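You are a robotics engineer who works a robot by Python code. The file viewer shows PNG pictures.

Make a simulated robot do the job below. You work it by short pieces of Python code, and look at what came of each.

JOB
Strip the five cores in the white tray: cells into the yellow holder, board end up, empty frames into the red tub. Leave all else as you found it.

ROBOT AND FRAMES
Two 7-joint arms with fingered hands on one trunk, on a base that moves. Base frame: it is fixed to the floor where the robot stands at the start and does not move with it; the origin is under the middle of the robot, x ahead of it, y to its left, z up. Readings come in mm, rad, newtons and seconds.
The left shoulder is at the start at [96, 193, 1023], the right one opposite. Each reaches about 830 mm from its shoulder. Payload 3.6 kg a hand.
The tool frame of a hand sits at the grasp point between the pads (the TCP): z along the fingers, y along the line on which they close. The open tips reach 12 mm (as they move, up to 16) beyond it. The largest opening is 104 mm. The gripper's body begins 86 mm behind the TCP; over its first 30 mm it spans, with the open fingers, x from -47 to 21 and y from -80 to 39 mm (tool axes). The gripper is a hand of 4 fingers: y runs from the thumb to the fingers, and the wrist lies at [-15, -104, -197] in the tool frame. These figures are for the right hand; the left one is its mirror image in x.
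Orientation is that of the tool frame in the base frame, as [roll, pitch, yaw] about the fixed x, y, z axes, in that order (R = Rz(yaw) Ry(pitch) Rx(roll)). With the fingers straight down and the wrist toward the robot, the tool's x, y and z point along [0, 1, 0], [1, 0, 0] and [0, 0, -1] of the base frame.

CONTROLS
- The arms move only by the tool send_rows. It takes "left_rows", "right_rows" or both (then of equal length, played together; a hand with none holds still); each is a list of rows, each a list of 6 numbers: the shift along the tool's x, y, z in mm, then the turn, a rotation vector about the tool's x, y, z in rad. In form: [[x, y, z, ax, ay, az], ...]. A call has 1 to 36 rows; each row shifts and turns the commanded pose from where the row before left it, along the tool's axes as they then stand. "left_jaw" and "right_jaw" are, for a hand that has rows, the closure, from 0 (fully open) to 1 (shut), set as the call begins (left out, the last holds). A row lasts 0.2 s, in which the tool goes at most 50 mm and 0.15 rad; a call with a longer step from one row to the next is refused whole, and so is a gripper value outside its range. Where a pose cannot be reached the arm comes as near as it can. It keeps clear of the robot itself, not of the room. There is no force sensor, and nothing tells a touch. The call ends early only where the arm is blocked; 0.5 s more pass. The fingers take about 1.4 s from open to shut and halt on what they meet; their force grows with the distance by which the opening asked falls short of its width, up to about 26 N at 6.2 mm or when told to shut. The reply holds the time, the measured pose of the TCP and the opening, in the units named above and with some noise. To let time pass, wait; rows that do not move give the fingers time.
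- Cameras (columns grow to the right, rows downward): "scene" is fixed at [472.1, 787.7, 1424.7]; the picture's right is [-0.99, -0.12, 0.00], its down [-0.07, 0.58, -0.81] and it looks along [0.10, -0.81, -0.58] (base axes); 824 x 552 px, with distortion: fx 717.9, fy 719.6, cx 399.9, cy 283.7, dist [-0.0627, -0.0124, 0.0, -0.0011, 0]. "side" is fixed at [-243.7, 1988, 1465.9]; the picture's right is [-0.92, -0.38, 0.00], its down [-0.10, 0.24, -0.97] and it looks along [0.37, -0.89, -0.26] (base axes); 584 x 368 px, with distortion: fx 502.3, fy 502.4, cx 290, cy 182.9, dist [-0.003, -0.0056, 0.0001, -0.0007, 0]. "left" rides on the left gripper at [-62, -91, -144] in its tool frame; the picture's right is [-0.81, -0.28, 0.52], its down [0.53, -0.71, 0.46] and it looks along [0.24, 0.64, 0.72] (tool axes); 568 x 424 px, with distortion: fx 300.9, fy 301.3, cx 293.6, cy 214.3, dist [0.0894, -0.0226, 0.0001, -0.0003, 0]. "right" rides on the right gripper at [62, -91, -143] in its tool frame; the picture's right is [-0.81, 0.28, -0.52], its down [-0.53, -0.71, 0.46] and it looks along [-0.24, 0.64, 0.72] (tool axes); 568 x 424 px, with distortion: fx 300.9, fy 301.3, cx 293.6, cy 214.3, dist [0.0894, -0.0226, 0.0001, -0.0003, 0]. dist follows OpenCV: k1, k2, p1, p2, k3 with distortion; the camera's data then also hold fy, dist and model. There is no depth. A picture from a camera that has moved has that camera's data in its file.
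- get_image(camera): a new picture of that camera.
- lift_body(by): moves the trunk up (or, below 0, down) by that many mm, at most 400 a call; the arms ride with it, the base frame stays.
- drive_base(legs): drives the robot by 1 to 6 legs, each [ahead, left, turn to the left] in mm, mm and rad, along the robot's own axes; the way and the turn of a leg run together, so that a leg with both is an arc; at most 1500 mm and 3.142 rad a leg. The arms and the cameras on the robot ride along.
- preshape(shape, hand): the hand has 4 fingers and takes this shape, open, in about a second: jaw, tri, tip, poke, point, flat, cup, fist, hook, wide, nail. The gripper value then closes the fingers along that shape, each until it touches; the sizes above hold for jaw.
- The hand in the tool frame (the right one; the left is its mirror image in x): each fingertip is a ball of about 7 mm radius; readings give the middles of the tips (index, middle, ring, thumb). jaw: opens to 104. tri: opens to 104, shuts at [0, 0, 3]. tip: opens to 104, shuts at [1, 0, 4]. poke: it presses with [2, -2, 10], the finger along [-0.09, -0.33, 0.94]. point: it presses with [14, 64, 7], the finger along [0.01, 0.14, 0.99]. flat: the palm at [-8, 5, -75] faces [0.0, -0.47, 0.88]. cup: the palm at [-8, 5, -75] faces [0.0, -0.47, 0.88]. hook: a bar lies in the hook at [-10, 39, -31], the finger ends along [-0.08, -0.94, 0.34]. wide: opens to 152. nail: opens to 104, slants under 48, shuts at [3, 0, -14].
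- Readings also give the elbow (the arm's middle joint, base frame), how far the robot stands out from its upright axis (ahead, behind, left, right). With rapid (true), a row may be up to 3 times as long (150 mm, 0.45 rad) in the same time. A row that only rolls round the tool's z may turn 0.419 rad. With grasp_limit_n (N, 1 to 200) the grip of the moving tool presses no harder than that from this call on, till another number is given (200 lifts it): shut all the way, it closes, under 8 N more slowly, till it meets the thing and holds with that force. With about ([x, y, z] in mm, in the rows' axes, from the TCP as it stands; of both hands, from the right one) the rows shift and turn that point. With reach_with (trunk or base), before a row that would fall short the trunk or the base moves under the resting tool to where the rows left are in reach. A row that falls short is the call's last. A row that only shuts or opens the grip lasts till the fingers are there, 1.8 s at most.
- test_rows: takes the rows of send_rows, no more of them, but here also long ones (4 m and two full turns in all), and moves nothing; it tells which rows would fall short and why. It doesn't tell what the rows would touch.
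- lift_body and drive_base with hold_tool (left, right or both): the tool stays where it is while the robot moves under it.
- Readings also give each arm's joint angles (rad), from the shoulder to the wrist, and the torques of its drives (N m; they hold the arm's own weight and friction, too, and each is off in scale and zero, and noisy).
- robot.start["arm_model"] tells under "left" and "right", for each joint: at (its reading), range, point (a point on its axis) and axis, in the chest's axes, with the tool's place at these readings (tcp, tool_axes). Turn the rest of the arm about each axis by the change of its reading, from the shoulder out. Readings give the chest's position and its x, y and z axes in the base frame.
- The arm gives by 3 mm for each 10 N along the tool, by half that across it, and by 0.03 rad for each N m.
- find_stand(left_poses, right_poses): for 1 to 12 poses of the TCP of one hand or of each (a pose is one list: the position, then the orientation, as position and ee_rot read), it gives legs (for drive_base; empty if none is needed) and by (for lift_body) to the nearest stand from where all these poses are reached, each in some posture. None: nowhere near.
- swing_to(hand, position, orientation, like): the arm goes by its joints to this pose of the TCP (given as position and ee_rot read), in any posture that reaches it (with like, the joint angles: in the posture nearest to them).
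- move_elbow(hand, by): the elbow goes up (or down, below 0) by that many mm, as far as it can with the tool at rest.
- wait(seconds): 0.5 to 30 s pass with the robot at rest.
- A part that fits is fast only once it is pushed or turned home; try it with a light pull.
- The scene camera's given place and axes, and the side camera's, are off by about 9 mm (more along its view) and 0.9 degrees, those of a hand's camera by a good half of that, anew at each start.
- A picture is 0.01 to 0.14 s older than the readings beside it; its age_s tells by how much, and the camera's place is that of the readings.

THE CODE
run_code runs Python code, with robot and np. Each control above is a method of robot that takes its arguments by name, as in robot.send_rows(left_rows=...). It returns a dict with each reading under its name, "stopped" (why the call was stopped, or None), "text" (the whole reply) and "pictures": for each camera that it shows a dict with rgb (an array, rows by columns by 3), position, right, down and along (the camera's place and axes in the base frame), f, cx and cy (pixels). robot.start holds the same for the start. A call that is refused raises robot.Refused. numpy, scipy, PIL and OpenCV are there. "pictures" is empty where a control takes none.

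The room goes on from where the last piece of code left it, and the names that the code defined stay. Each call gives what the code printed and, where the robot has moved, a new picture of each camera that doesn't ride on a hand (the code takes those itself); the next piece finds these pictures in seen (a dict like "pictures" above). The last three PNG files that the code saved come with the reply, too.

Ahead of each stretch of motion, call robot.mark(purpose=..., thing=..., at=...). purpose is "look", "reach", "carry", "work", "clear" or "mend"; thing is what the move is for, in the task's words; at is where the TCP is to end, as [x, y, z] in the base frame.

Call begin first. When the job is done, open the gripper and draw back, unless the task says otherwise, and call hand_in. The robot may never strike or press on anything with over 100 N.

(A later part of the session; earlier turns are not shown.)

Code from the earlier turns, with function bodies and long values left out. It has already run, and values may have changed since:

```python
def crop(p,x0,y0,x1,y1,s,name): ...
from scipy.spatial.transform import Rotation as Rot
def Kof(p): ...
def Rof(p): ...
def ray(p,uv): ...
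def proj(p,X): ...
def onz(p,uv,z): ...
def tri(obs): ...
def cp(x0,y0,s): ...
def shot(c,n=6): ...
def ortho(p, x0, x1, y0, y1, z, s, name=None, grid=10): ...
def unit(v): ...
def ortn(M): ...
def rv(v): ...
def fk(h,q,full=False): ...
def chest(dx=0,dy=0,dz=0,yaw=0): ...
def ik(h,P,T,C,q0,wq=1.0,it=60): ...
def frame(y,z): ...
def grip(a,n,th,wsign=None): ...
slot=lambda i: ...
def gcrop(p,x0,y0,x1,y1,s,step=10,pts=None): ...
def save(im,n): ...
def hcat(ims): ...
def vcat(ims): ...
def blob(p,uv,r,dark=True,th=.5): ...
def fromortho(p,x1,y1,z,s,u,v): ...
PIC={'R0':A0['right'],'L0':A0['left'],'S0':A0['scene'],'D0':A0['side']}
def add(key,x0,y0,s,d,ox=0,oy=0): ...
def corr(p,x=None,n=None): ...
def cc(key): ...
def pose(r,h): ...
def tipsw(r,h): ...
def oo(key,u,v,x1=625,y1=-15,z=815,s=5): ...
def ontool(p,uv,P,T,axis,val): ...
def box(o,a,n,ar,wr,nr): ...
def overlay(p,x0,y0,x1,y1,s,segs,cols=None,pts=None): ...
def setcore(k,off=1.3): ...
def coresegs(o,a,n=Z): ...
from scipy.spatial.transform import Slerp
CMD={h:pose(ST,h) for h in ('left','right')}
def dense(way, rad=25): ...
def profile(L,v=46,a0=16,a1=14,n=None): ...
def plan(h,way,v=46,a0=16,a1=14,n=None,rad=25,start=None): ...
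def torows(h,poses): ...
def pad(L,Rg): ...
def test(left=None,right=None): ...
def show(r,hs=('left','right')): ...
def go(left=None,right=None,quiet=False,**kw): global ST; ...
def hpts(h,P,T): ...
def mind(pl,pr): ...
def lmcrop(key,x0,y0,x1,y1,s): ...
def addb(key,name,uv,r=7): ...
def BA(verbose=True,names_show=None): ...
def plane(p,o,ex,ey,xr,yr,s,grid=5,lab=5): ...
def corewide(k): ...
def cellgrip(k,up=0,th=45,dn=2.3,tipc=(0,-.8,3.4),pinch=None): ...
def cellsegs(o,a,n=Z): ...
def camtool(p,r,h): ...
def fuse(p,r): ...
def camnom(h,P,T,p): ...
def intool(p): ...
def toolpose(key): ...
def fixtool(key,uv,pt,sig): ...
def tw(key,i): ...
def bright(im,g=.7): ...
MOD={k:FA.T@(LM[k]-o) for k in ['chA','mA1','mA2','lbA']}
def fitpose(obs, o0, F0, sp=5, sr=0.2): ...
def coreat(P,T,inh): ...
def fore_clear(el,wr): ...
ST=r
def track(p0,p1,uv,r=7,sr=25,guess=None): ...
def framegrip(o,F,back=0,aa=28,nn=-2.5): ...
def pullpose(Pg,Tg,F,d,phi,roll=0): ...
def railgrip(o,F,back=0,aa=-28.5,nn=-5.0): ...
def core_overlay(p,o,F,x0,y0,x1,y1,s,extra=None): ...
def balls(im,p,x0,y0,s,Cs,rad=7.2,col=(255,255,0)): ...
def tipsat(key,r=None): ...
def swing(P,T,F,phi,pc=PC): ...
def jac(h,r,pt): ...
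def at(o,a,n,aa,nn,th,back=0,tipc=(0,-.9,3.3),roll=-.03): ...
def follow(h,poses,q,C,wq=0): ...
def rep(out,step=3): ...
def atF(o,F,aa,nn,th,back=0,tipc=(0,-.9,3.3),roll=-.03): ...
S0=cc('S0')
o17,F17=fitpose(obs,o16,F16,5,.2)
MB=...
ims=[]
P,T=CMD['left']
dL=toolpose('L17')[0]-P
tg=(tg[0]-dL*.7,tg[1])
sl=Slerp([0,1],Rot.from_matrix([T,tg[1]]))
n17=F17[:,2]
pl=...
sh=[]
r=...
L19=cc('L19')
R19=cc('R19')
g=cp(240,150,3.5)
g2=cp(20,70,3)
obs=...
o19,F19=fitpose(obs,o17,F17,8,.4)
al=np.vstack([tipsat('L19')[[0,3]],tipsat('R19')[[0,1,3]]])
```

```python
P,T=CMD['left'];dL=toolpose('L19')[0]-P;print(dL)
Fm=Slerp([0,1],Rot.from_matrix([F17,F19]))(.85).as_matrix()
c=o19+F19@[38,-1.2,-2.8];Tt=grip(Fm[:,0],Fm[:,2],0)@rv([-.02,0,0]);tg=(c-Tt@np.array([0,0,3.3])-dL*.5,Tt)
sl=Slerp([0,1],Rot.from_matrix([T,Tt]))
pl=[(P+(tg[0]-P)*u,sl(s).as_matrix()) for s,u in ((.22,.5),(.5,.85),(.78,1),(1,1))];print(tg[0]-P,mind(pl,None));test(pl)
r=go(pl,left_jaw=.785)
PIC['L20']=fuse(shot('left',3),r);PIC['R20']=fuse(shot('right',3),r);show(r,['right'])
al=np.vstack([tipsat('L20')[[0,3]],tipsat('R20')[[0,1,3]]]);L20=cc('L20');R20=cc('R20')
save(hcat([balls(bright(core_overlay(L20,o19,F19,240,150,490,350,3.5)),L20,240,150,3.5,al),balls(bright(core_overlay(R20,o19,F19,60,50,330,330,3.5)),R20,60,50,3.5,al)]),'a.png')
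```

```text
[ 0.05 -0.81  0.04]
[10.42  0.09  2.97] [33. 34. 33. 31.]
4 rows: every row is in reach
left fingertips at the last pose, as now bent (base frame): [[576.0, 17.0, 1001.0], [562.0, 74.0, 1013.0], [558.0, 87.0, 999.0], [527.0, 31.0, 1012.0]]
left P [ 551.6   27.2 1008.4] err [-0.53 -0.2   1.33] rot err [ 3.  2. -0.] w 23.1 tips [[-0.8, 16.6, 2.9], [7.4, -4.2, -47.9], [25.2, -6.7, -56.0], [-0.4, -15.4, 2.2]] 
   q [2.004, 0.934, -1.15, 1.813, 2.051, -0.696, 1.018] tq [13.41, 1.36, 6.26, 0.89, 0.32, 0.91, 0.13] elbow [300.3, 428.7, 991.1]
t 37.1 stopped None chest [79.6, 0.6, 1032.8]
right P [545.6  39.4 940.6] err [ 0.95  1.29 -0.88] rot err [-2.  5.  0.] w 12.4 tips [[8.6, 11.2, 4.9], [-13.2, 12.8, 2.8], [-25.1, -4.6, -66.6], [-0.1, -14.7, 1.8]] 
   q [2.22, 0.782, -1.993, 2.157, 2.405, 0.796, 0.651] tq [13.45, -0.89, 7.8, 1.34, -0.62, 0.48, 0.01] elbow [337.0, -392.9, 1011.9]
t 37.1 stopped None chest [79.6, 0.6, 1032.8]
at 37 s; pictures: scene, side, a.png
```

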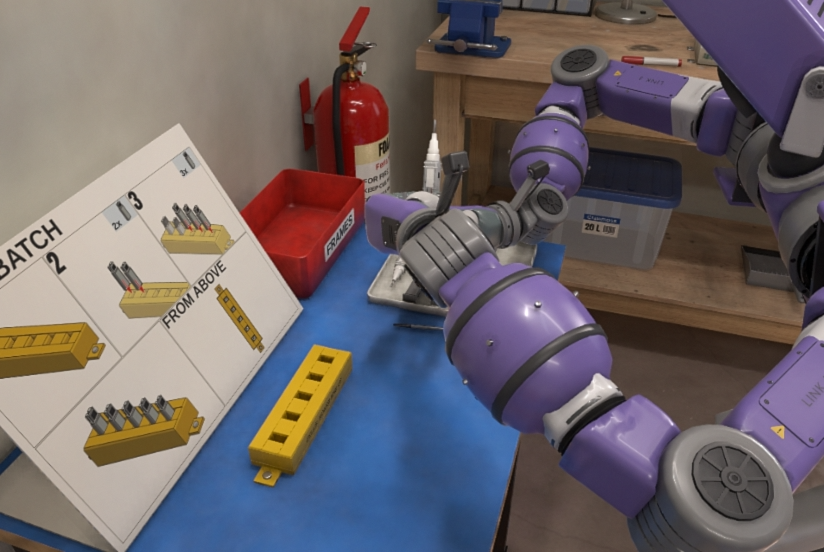

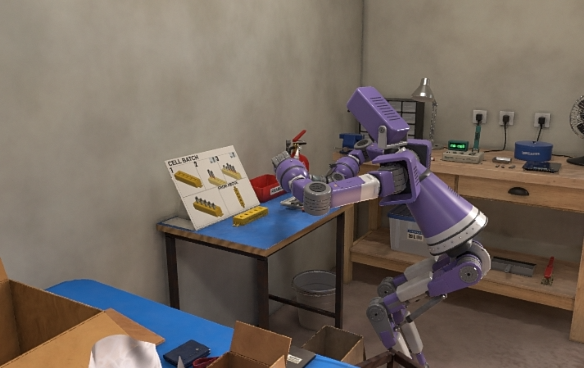

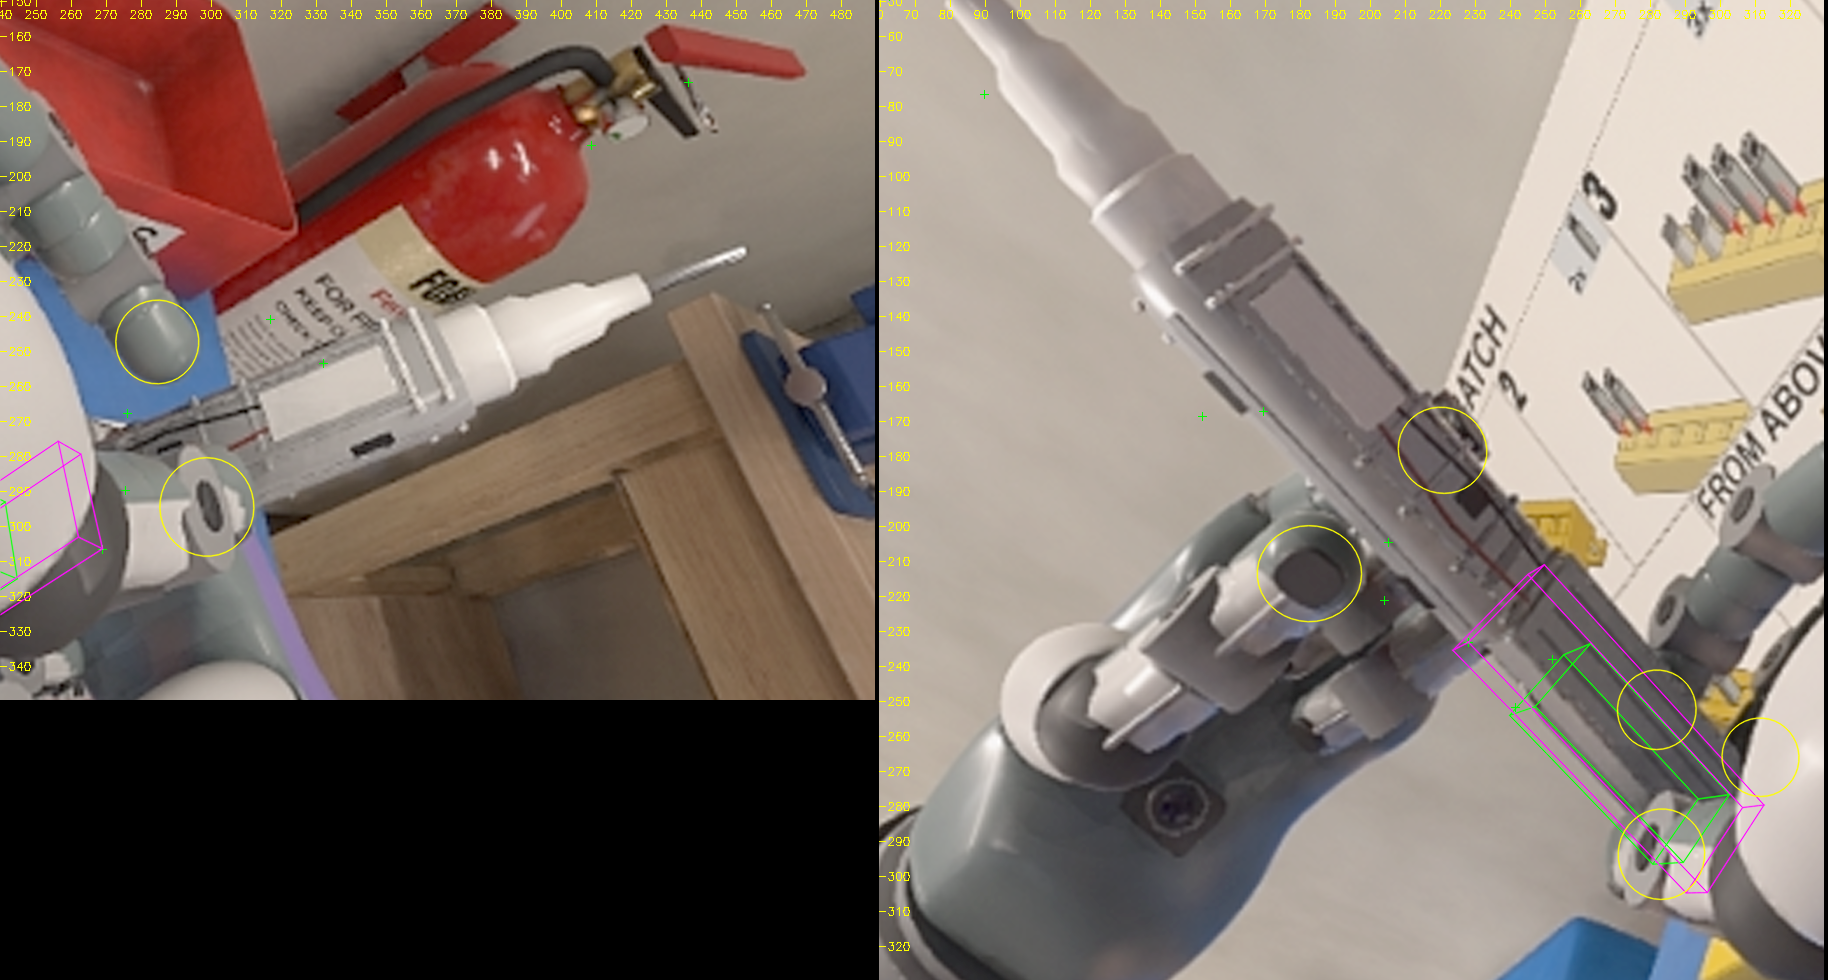

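```python
g=cp(240,150,3.5);g2=cp(60,50,3.5);PIC['S20']=shot('scene')
save(hcat([bright(gcrop(PIC['L20'],250,205,465,320,4.5)),bright(gcrop(PIC['R20'],40,10,330,330,3))]),'a.png');save(gcrop(PIC['S20'],400,100,470,210,8),'b.png')
```

```text
at 37 s; pictures: a.png, b.png
```

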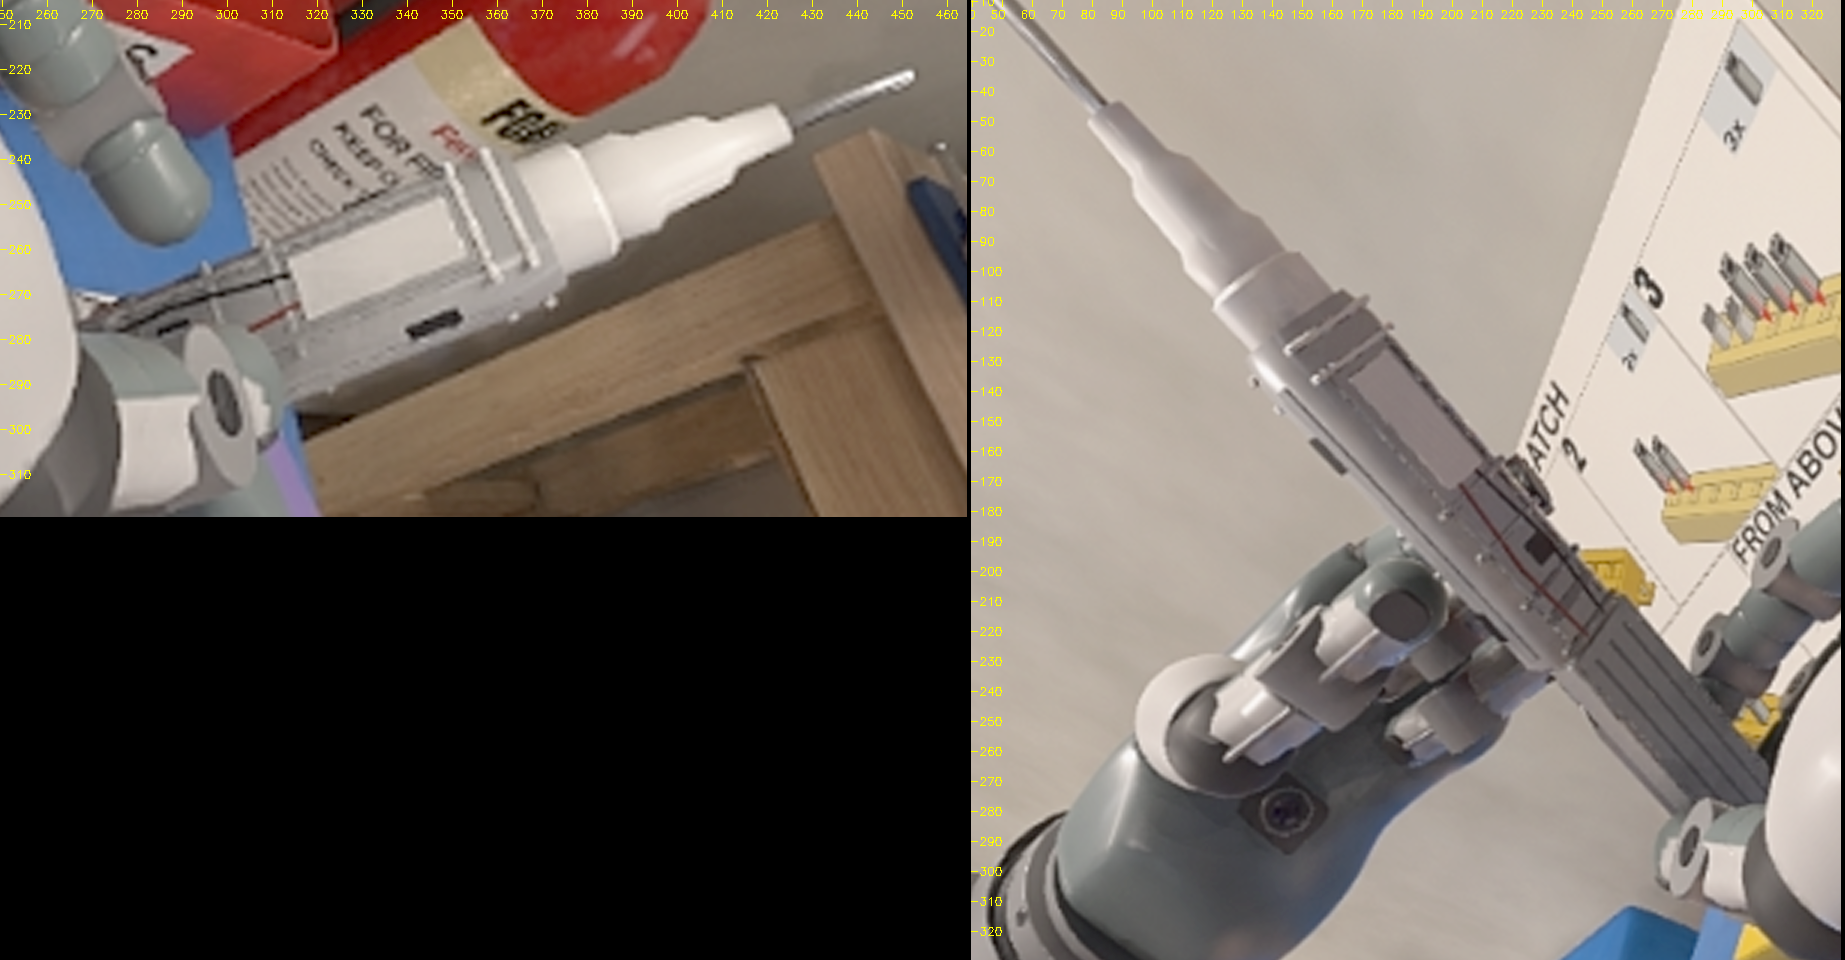

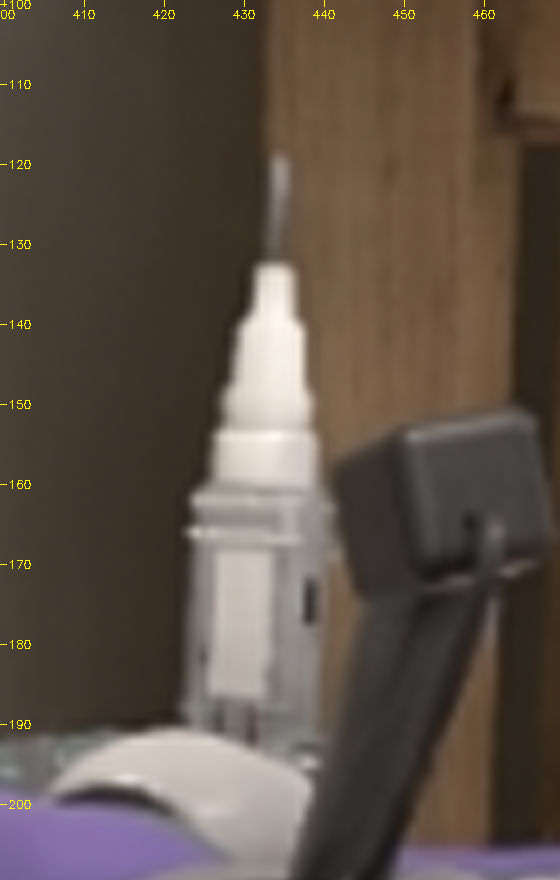

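```python
g=cp(250,205,4.5);g2=cp(40,10,3);gs=cp(400,100,8)
obs=[(L20,MOD['mA2'],g(433,324)),(L20,MOD['lbA'],g(378,257)),(L20,MOD['nose'],g(784,122)),(L20,MOD['tip'],g(912,76)),(R20,MOD['nose'],g2(1105-971,112)),(R20,MOD['mA2'],g2(1329-971,456)),(R20,MB['chip'],g2(1539-971,548)),(R20,MB['rf'],g2(1619-971,599)),(R20,MB['rn'],g2(1574-971,664)),(R20,MB['lb'],g2(1415-971,424)),(S0,MOD['nose'],gs(276,263)),(S0,MOD['lbA'],gs(241,622)),(S0,MOD['mA2'],gs(310,601))]
o20,F20=fitpose(obs,o19,F19,8,.4);print(o20,F20,np.degrees(Rot.from_matrix(F19.T@F20).as_rotvec()))
print('right tips in core frame',(tipsat('R20')-o20)@F20);print('left',(tipsat('L20')-o20)@F20)
save(hcat([balls(bright(core_overlay(L20,o20,F20,240,190,470,330,3.5)),L20,240,190,3.5,al),balls(bright(core_overlay(R20,o20,F20,130,130,330,330,5)),R20,130,130,5,al)]),'a.png')
```

```text
res px [ 0.8 -0.4 -0.2 -0.4  0.5 -0.2 -0.7 -0.2 -0.4  0.1 -0.4  0.8 -0.3 -0.1  0.  -0.8 -0.1  0.7  1.6 -0.1  0.4  0.5  0.5 -0.3  0.5 -0.3] sd [0.26 0.3  0.15] [0.22 0.41 0.84]
[547.61  34.1  969.23] [[-0.    0.98  0.18]
 [-0.47 -0.16  0.87]
 [ 0.88 -0.08  0.46]] [11.64 12.71 -5.58]
right tips in core frame [[-20.35   9.77  -1.11]
 [-39.57  13.21 -11.16]
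 [-26.3   -4.58 -80.21]
 [-29.54 -15.34  -7.55]]
left [[ 37.86  18.22   8.07]
 [ 20.67   2.93  58.58]
 [  1.77  -0.13  63.28]
 [ 39.27 -13.39  12.92]]
at 37 s; pictures: a.png
```

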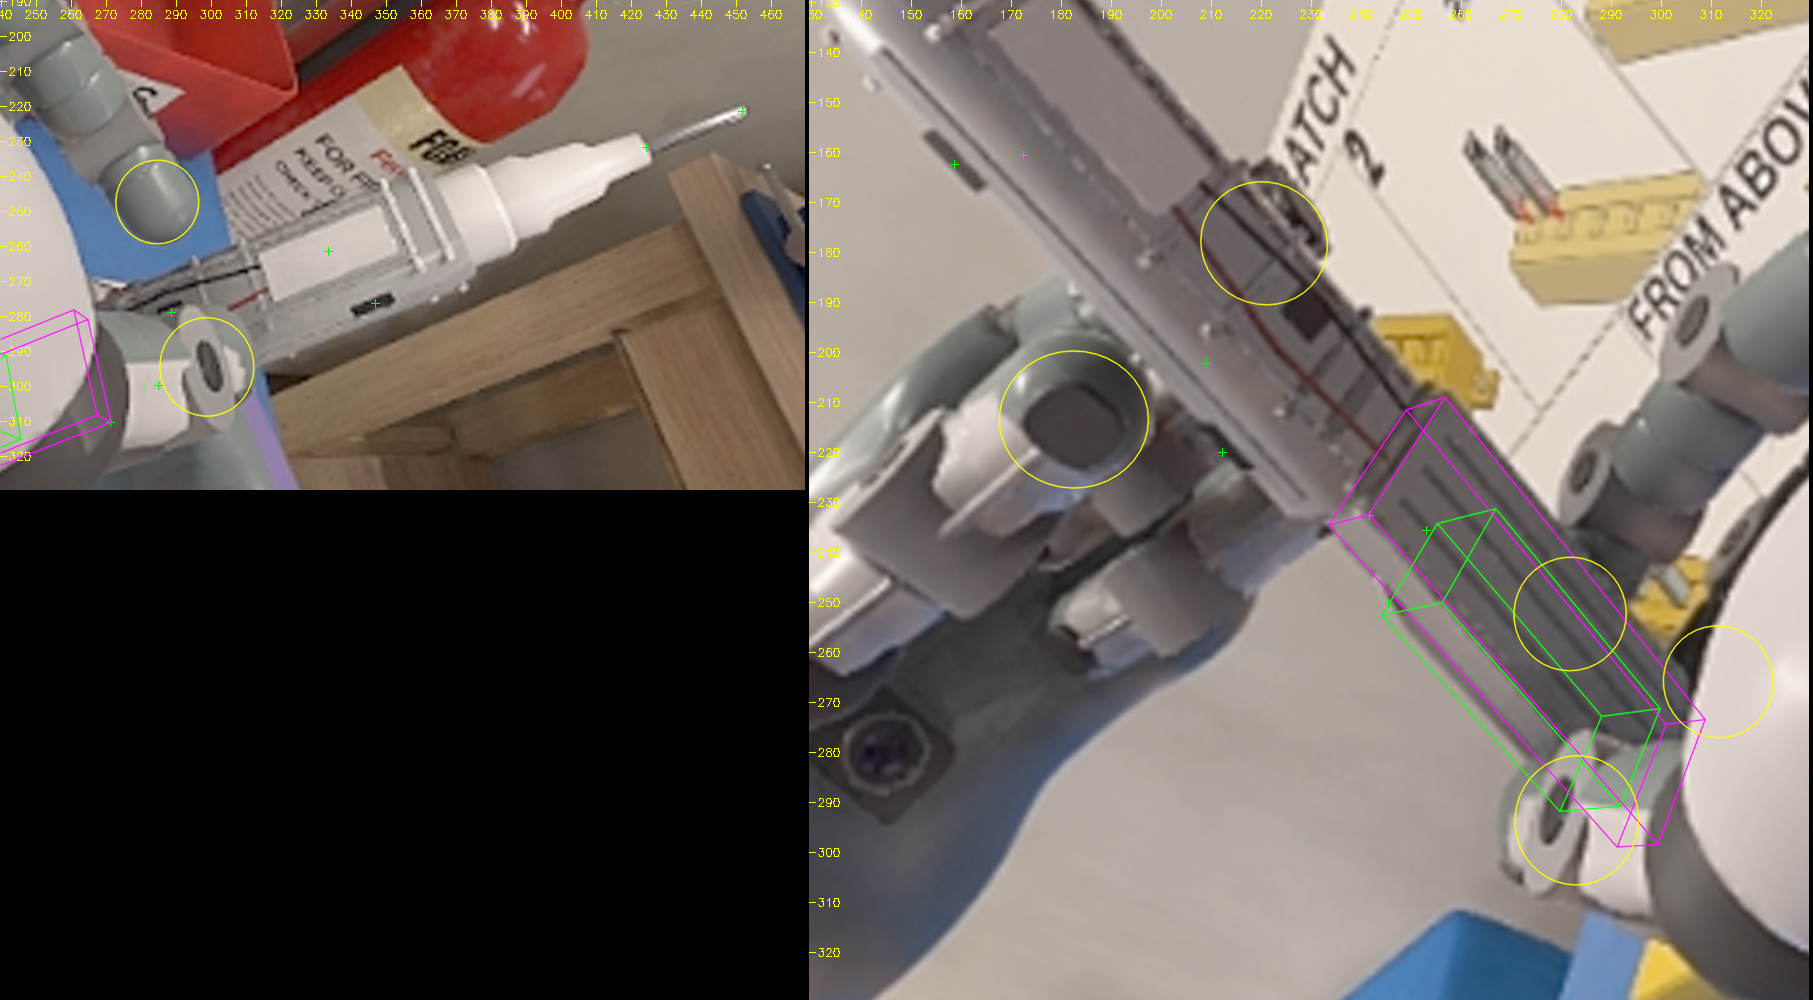

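```python
P,T=CMD['left'];dL=toolpose('L20')[0]-P;print(dL)
c=o20+F20@[38,-.7,-2.2];Tt=grip(F20[:,0],F20[:,2],0)@rv([-.02,0,0]);tg=(c-Tt@np.array([0,-.3,3.3])-dL*.5,Tt)
sl=Slerp([0,1],Rot.from_matrix([T,Tt]));n20=F20[:,2]
pl=[(P+n20*1,sl(.3).as_matrix()),(tg[0]+n20*13,sl(.7).as_matrix()),(tg[0]+n20*8,Tt),(tg[0]+n20*3,Tt),tg]
r=go(pl,left_jaw=.65)
PIC['L21']=fuse(shot('left',3),r);PIC['R21']=fuse(shot('right',3),r);show(r,['right'])
for m in (MOD['mA2'],MB['chip'],MOD['nose']):
    uv=proj(cc('R20'),o20+F20@m)[0];u2,mx=track(PIC['R20'],PIC['R21'],uv,6,15);print(u2-uv,mx)
al=np.vstack([tipsat('L21')[[0,3]],tipsat('R21')[[0,1,3]]]);L21=cc('L21');R21=cc('R21')
print('left',(tipsat('L21')-o20)@F20)
save(hcat([balls(bright(core_overlay(L21,o20,F20,240,150,490,350,3.5)),L21,240,150,3.5,al),balls(bright(core_overlay(R21,o20,F20,60,20,330,330,3.5)),R21,60,20,3.5,al)]),'a.png')
```

```text
[-0.33  0.04  1.09]
left P [ 547.2   18.3 1002.2] err [-0.18  1.   -0.6 ] rot err [-3.  4.  1.] w 37.4 tips [[0.0, 24.5, 4.5], [8.9, -4.6, -47.1], [25.3, -7.4, -55.2], [0.3, -25.4, 3.6]] 
   q [2.143, 0.953, -1.279, 1.953, 1.672, -0.66, 1.278] tq [12.58, 0.49, 7.15, 0.11, 0.22, 0.81, 0.11] elbow [298.9, 430.9, 1019.8]
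t 38.7 stopped None chest [79.0, 0.4, 1036.4]
right P [545.7  39.6 940.8] err [ 1.05  1.49 -0.68] rot err [-1.  0.  1.] w 11.0 tips [[8.5, 11.2, 2.5], [-4.5, 14.0, 3.5], [-25.1, -4.6, -66.6], [-4.6, -14.1, 1.5]] 
   q [2.203, 0.778, -1.995, 2.145, 2.384, 0.798, 0.661] tq [12.8, -0.13, 8.02, 1.37, -0.69, 0.62, 0.05] elbow [335.7, -390.0, 1007.9]
t 38.7 stopped None chest [79.0, 0.4, 1036.4]
[4.25 1.75] 0.736122727394104
[12.5  12.25] 0.7564092874526978
[-11.     2.75] 0.7281697392463684
left [[ 36.98  24.14  -2.33]
 [ 28.04  -5.93  48.7 ]
 [ 11.63  -8.92  56.7 ]
 [ 36.81 -25.76  -2.36]]
at 39 s; pictures: scene, side, a.png
```

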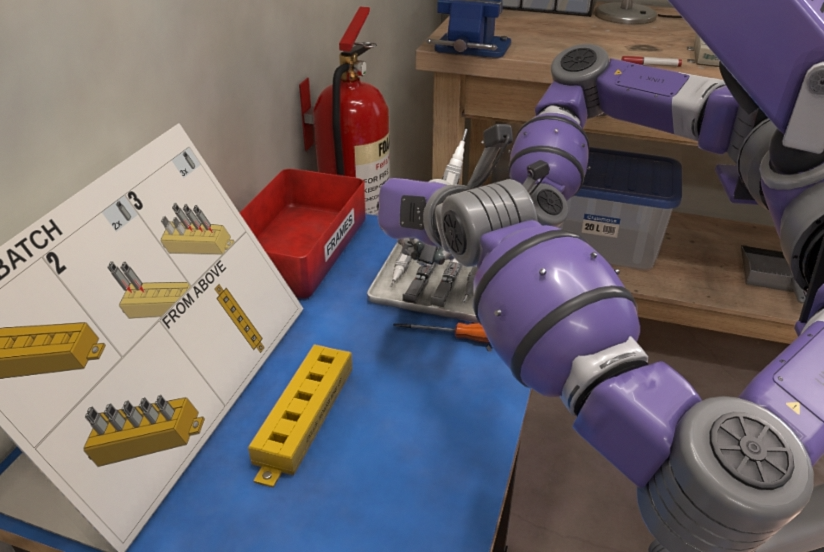

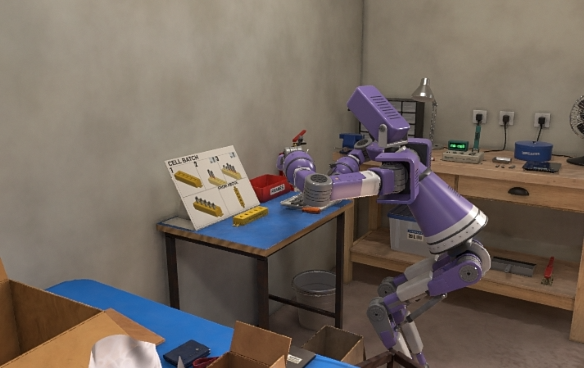

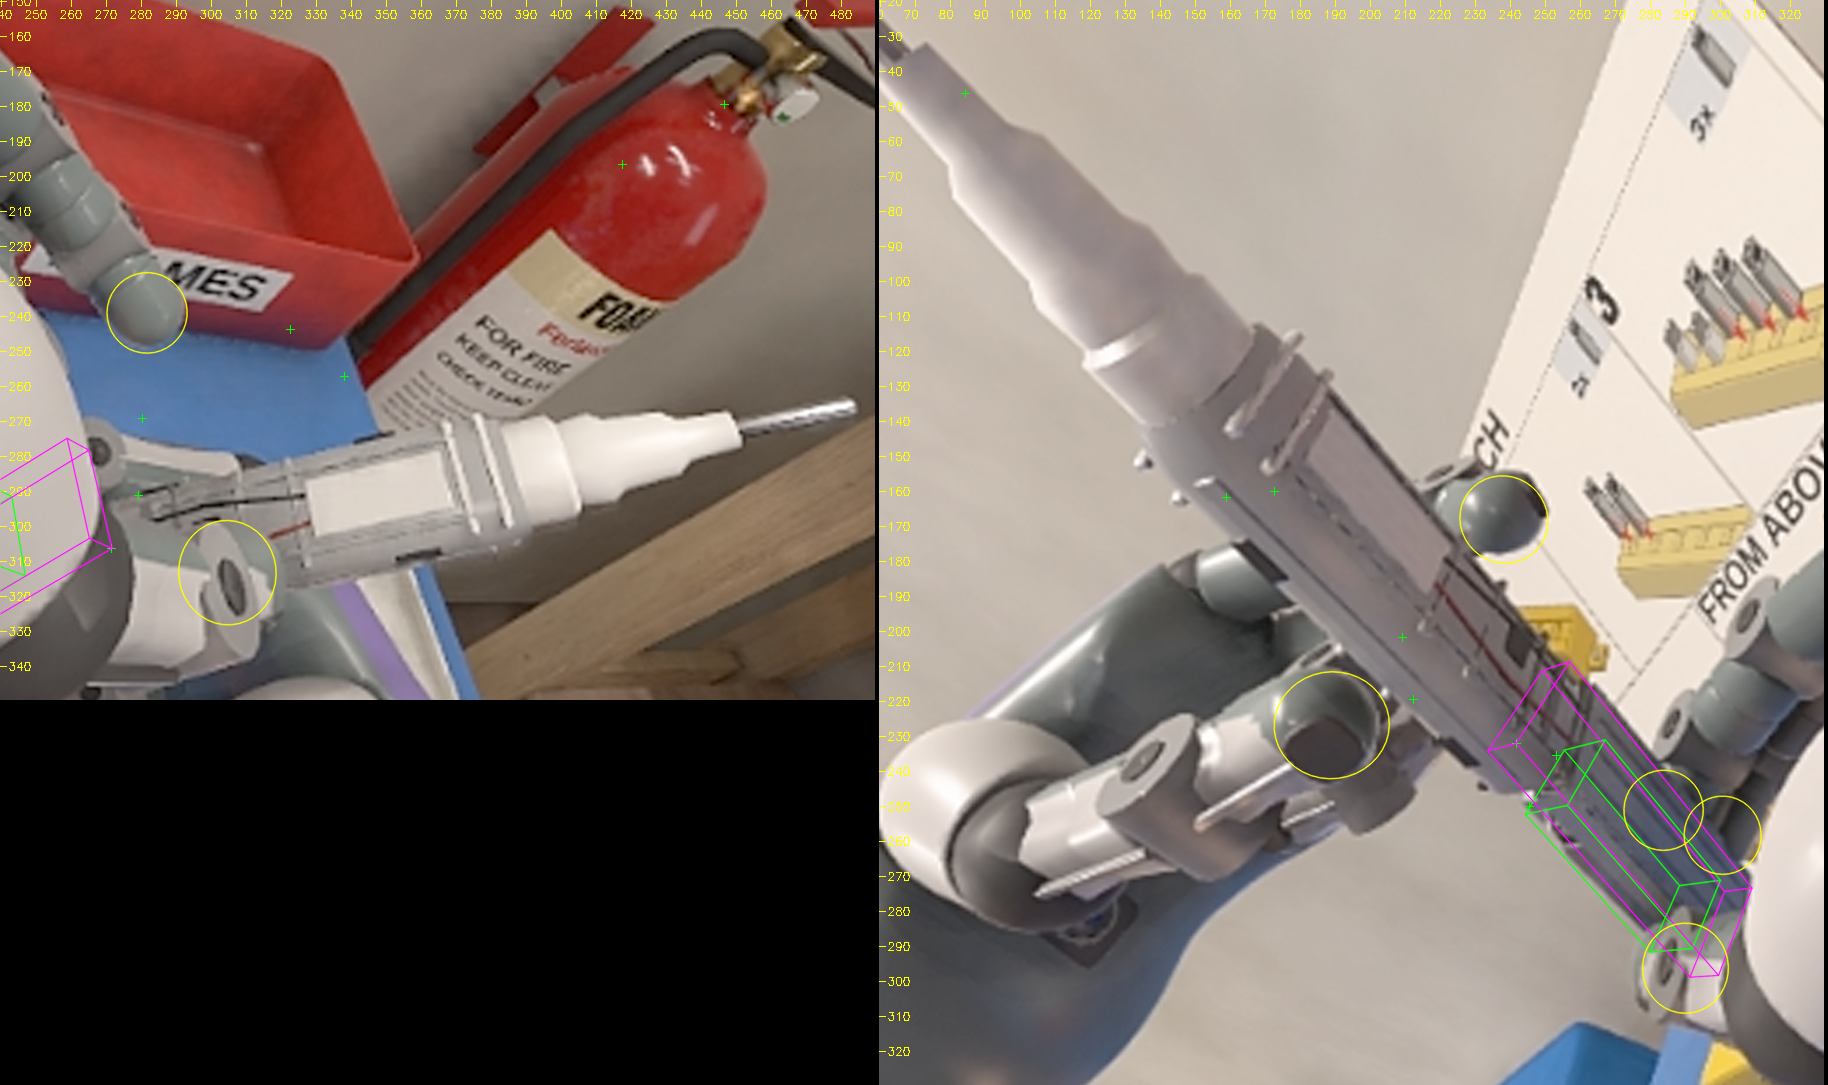

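```python
g=cp(240,150,3.5);g2=cp(60,20,3.5)
obs=[(L21,MOD['mA2'],g(417,557)),(L21,MOD['lbA'],g(378,495)),(L21,MOD['nose'],g(733,428)),(L21,MOD['tip'],g(855,405)),(R21,MOD['nose'],g2(908-879,62)),(R21,MOD['mA2'],g2(1260-879,562)),(R21,MOD['mA1'],g2(1458-879,752)),(R21,MB['chip'],g2(1519-879,646)),(R21,MB['lb'],g2(1376-879,497))]
o21,F21=fitpose(obs,o20,F20,8,.4);print(o21,F21,np.degrees(Rot.from_matrix(F20.T@F21).as_rotvec()))
print('right tips in core frame',(tipsat('R21')-o21)@F21);print('left',(tipsat('L21')-o21)@F21)
q=shot('right',1);print(np.abs(q['rgb'].astype(float)-PIC['R21']['rgb']).mean())
save(hcat([balls(bright(core_overlay(L21,o21,F21,240,220,490,350,3.5)),L21,240,220,3.5,al),balls(bright(core_overlay(R21,o21,F21,170,150,330,330,6)),R21,170,150,6,al)]),'a.png')
save(gcrop(shot('scene'),380,110,500,270,6),'b.png')
```

```text
res px [ 1.  -1.2  0.1 -0.9  1.2 -0.5 -1.3 -0.2 -1.5 -0.7  1.7  1.1 -0.3  0.7 -1.5 -1.1  2.4  2.4] sd [0.2  0.23 0.2 ] [0.16 0.57 0.83]
[540.77  29.83 966.05] [[-0.24  0.97 -0.1 ]
 [-0.61 -0.07  0.79]
 [ 0.76  0.25  0.61]] [ 14.62  11.47 -13.17]
right tips in core frame [[-21.88  10.61  -4.25]
 [-33.39  10.47 -10.99]
 [ -8.48 -21.73 -74.45]
 [-29.14 -16.91  -5.91]]
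left [[29.19 38.53  1.99]
 [15.2  19.5  57.05]
 [-1.65 14.4  62.72]
 [38.94 -8.52 15.47]]
0.7050987133492781
at 39 s; pictures: a.png, b.png
```

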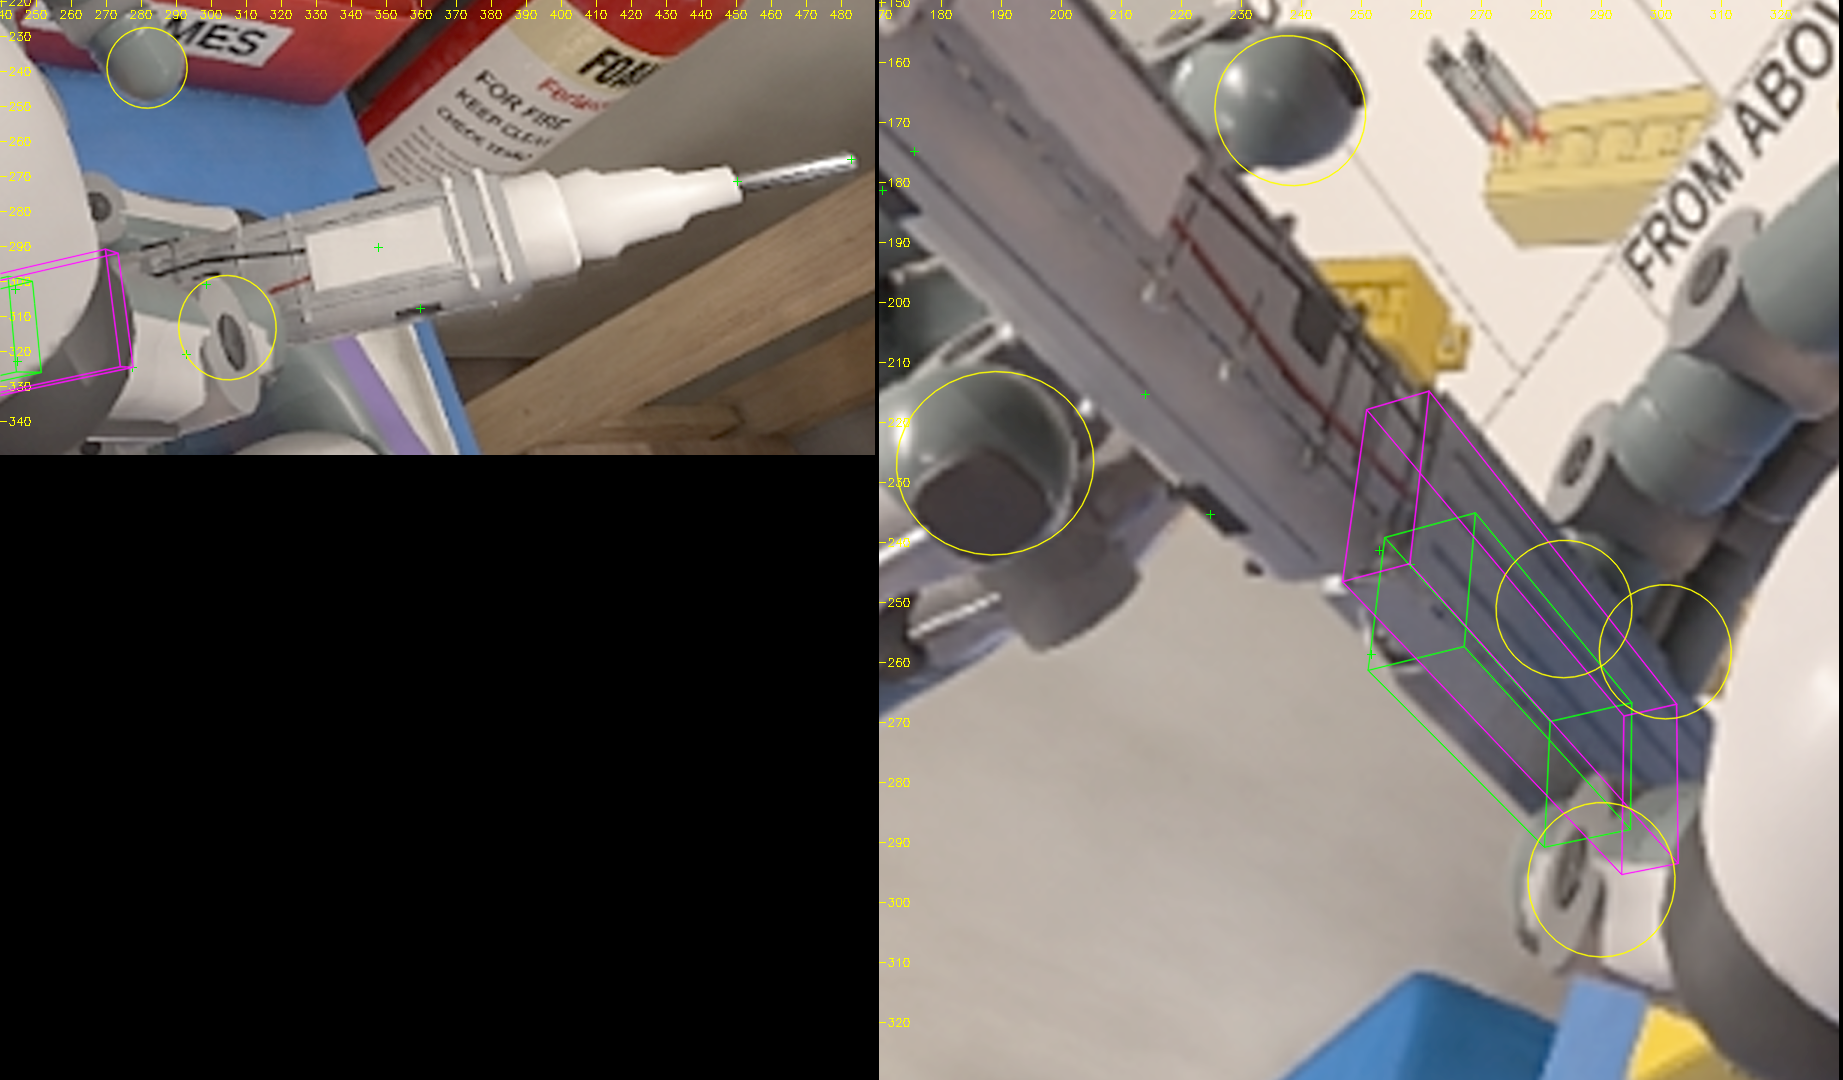

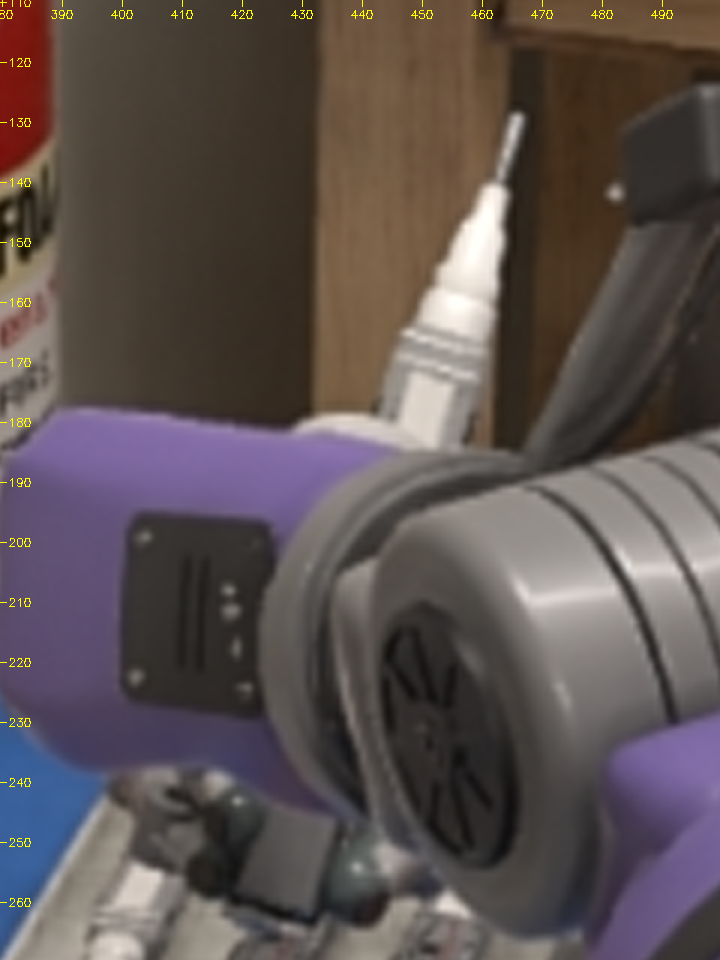

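```python
P,T=CMD['left'];n21=F21[:,2]
Fm=Slerp([0,1],Rot.from_matrix([F20,F21]))(.6).as_matrix()
Tt=grip(Fm[:,0],Fm[:,2],0)@rv([-.02,0,0]);c=(o21+F21@[36,-.7,-1.2])*.7+(o20+F20@[36,-.7,-1.2])*.3
tg=(c+Fm[:,2]*30-Tt@np.array([0,-.3,3.3]),Tt);sl=Slerp([0,1],Rot.from_matrix([T,Tt]))
pl=[(P+n21*6,T),((P+n21*14)*.75+tg[0]*.25,sl(.3).as_matrix()),((P+n21*14)*.3+tg[0]*.7,sl(.7).as_matrix()),tg]
r=go(pl);show(r,['right'])
PIC['L22']=fuse(shot('left',3),r);PIC['R22']=fuse(shot('right',3),r);PIC['S22']=shot('scene',3);L22=cc('L22');R22=cc('R22')
save(hcat([bright(core_overlay(L22,o21,F21,250,180,490,350,3.5)),bright(core_overlay(R22,o21,F21,20,0,330,330,3))]),'a.png');save(gcrop(PIC['S22'],380,110,500,270,6),'b.png')
```

```text
left P [ 537.    36.8 1014.1] err [ 0.14 -0.48  0.57] rot err [ 1. -4. -4.] w 37.4 tips [[0.0, 24.5, 4.5], [8.9, -4.6, -47.1], [25.3, -7.4, -55.2], [0.3, -25.4, 3.6]] 
   q [2.178, 1.045, -1.276, 2.101, 1.389, -0.642, 1.395] tq [11.23, 0.28, 6.32, -0.66, 0.0, 0.91, 0.11] elbow [274.9, 449.5, 1028.8]
t 40.0 stopped None chest [78.9, 0.4, 1036.4]
right P [545.6  39.4 940.4] err [ 0.95  1.29 -1.08] rot err [-0.  1.  2.] w 11.6 tips [[7.1, 10.7, 2.8], [-3.8, 15.0, 3.9], [-25.1, -4.6, -66.6], [-1.9, -13.6, 1.4]] 
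   q [2.201, 0.778, -1.995, 2.145, 2.382, 0.798, 0.661] tq [13.44, -0.6, 7.8, 1.59, -0.59, 0.61, -0.02] elbow [335.7, -390.0, 1007.9]
t 40.0 stopped None chest [78.9, 0.4, 1036.4]
at 40 s; pictures: scene, side, a.png, b.png
```

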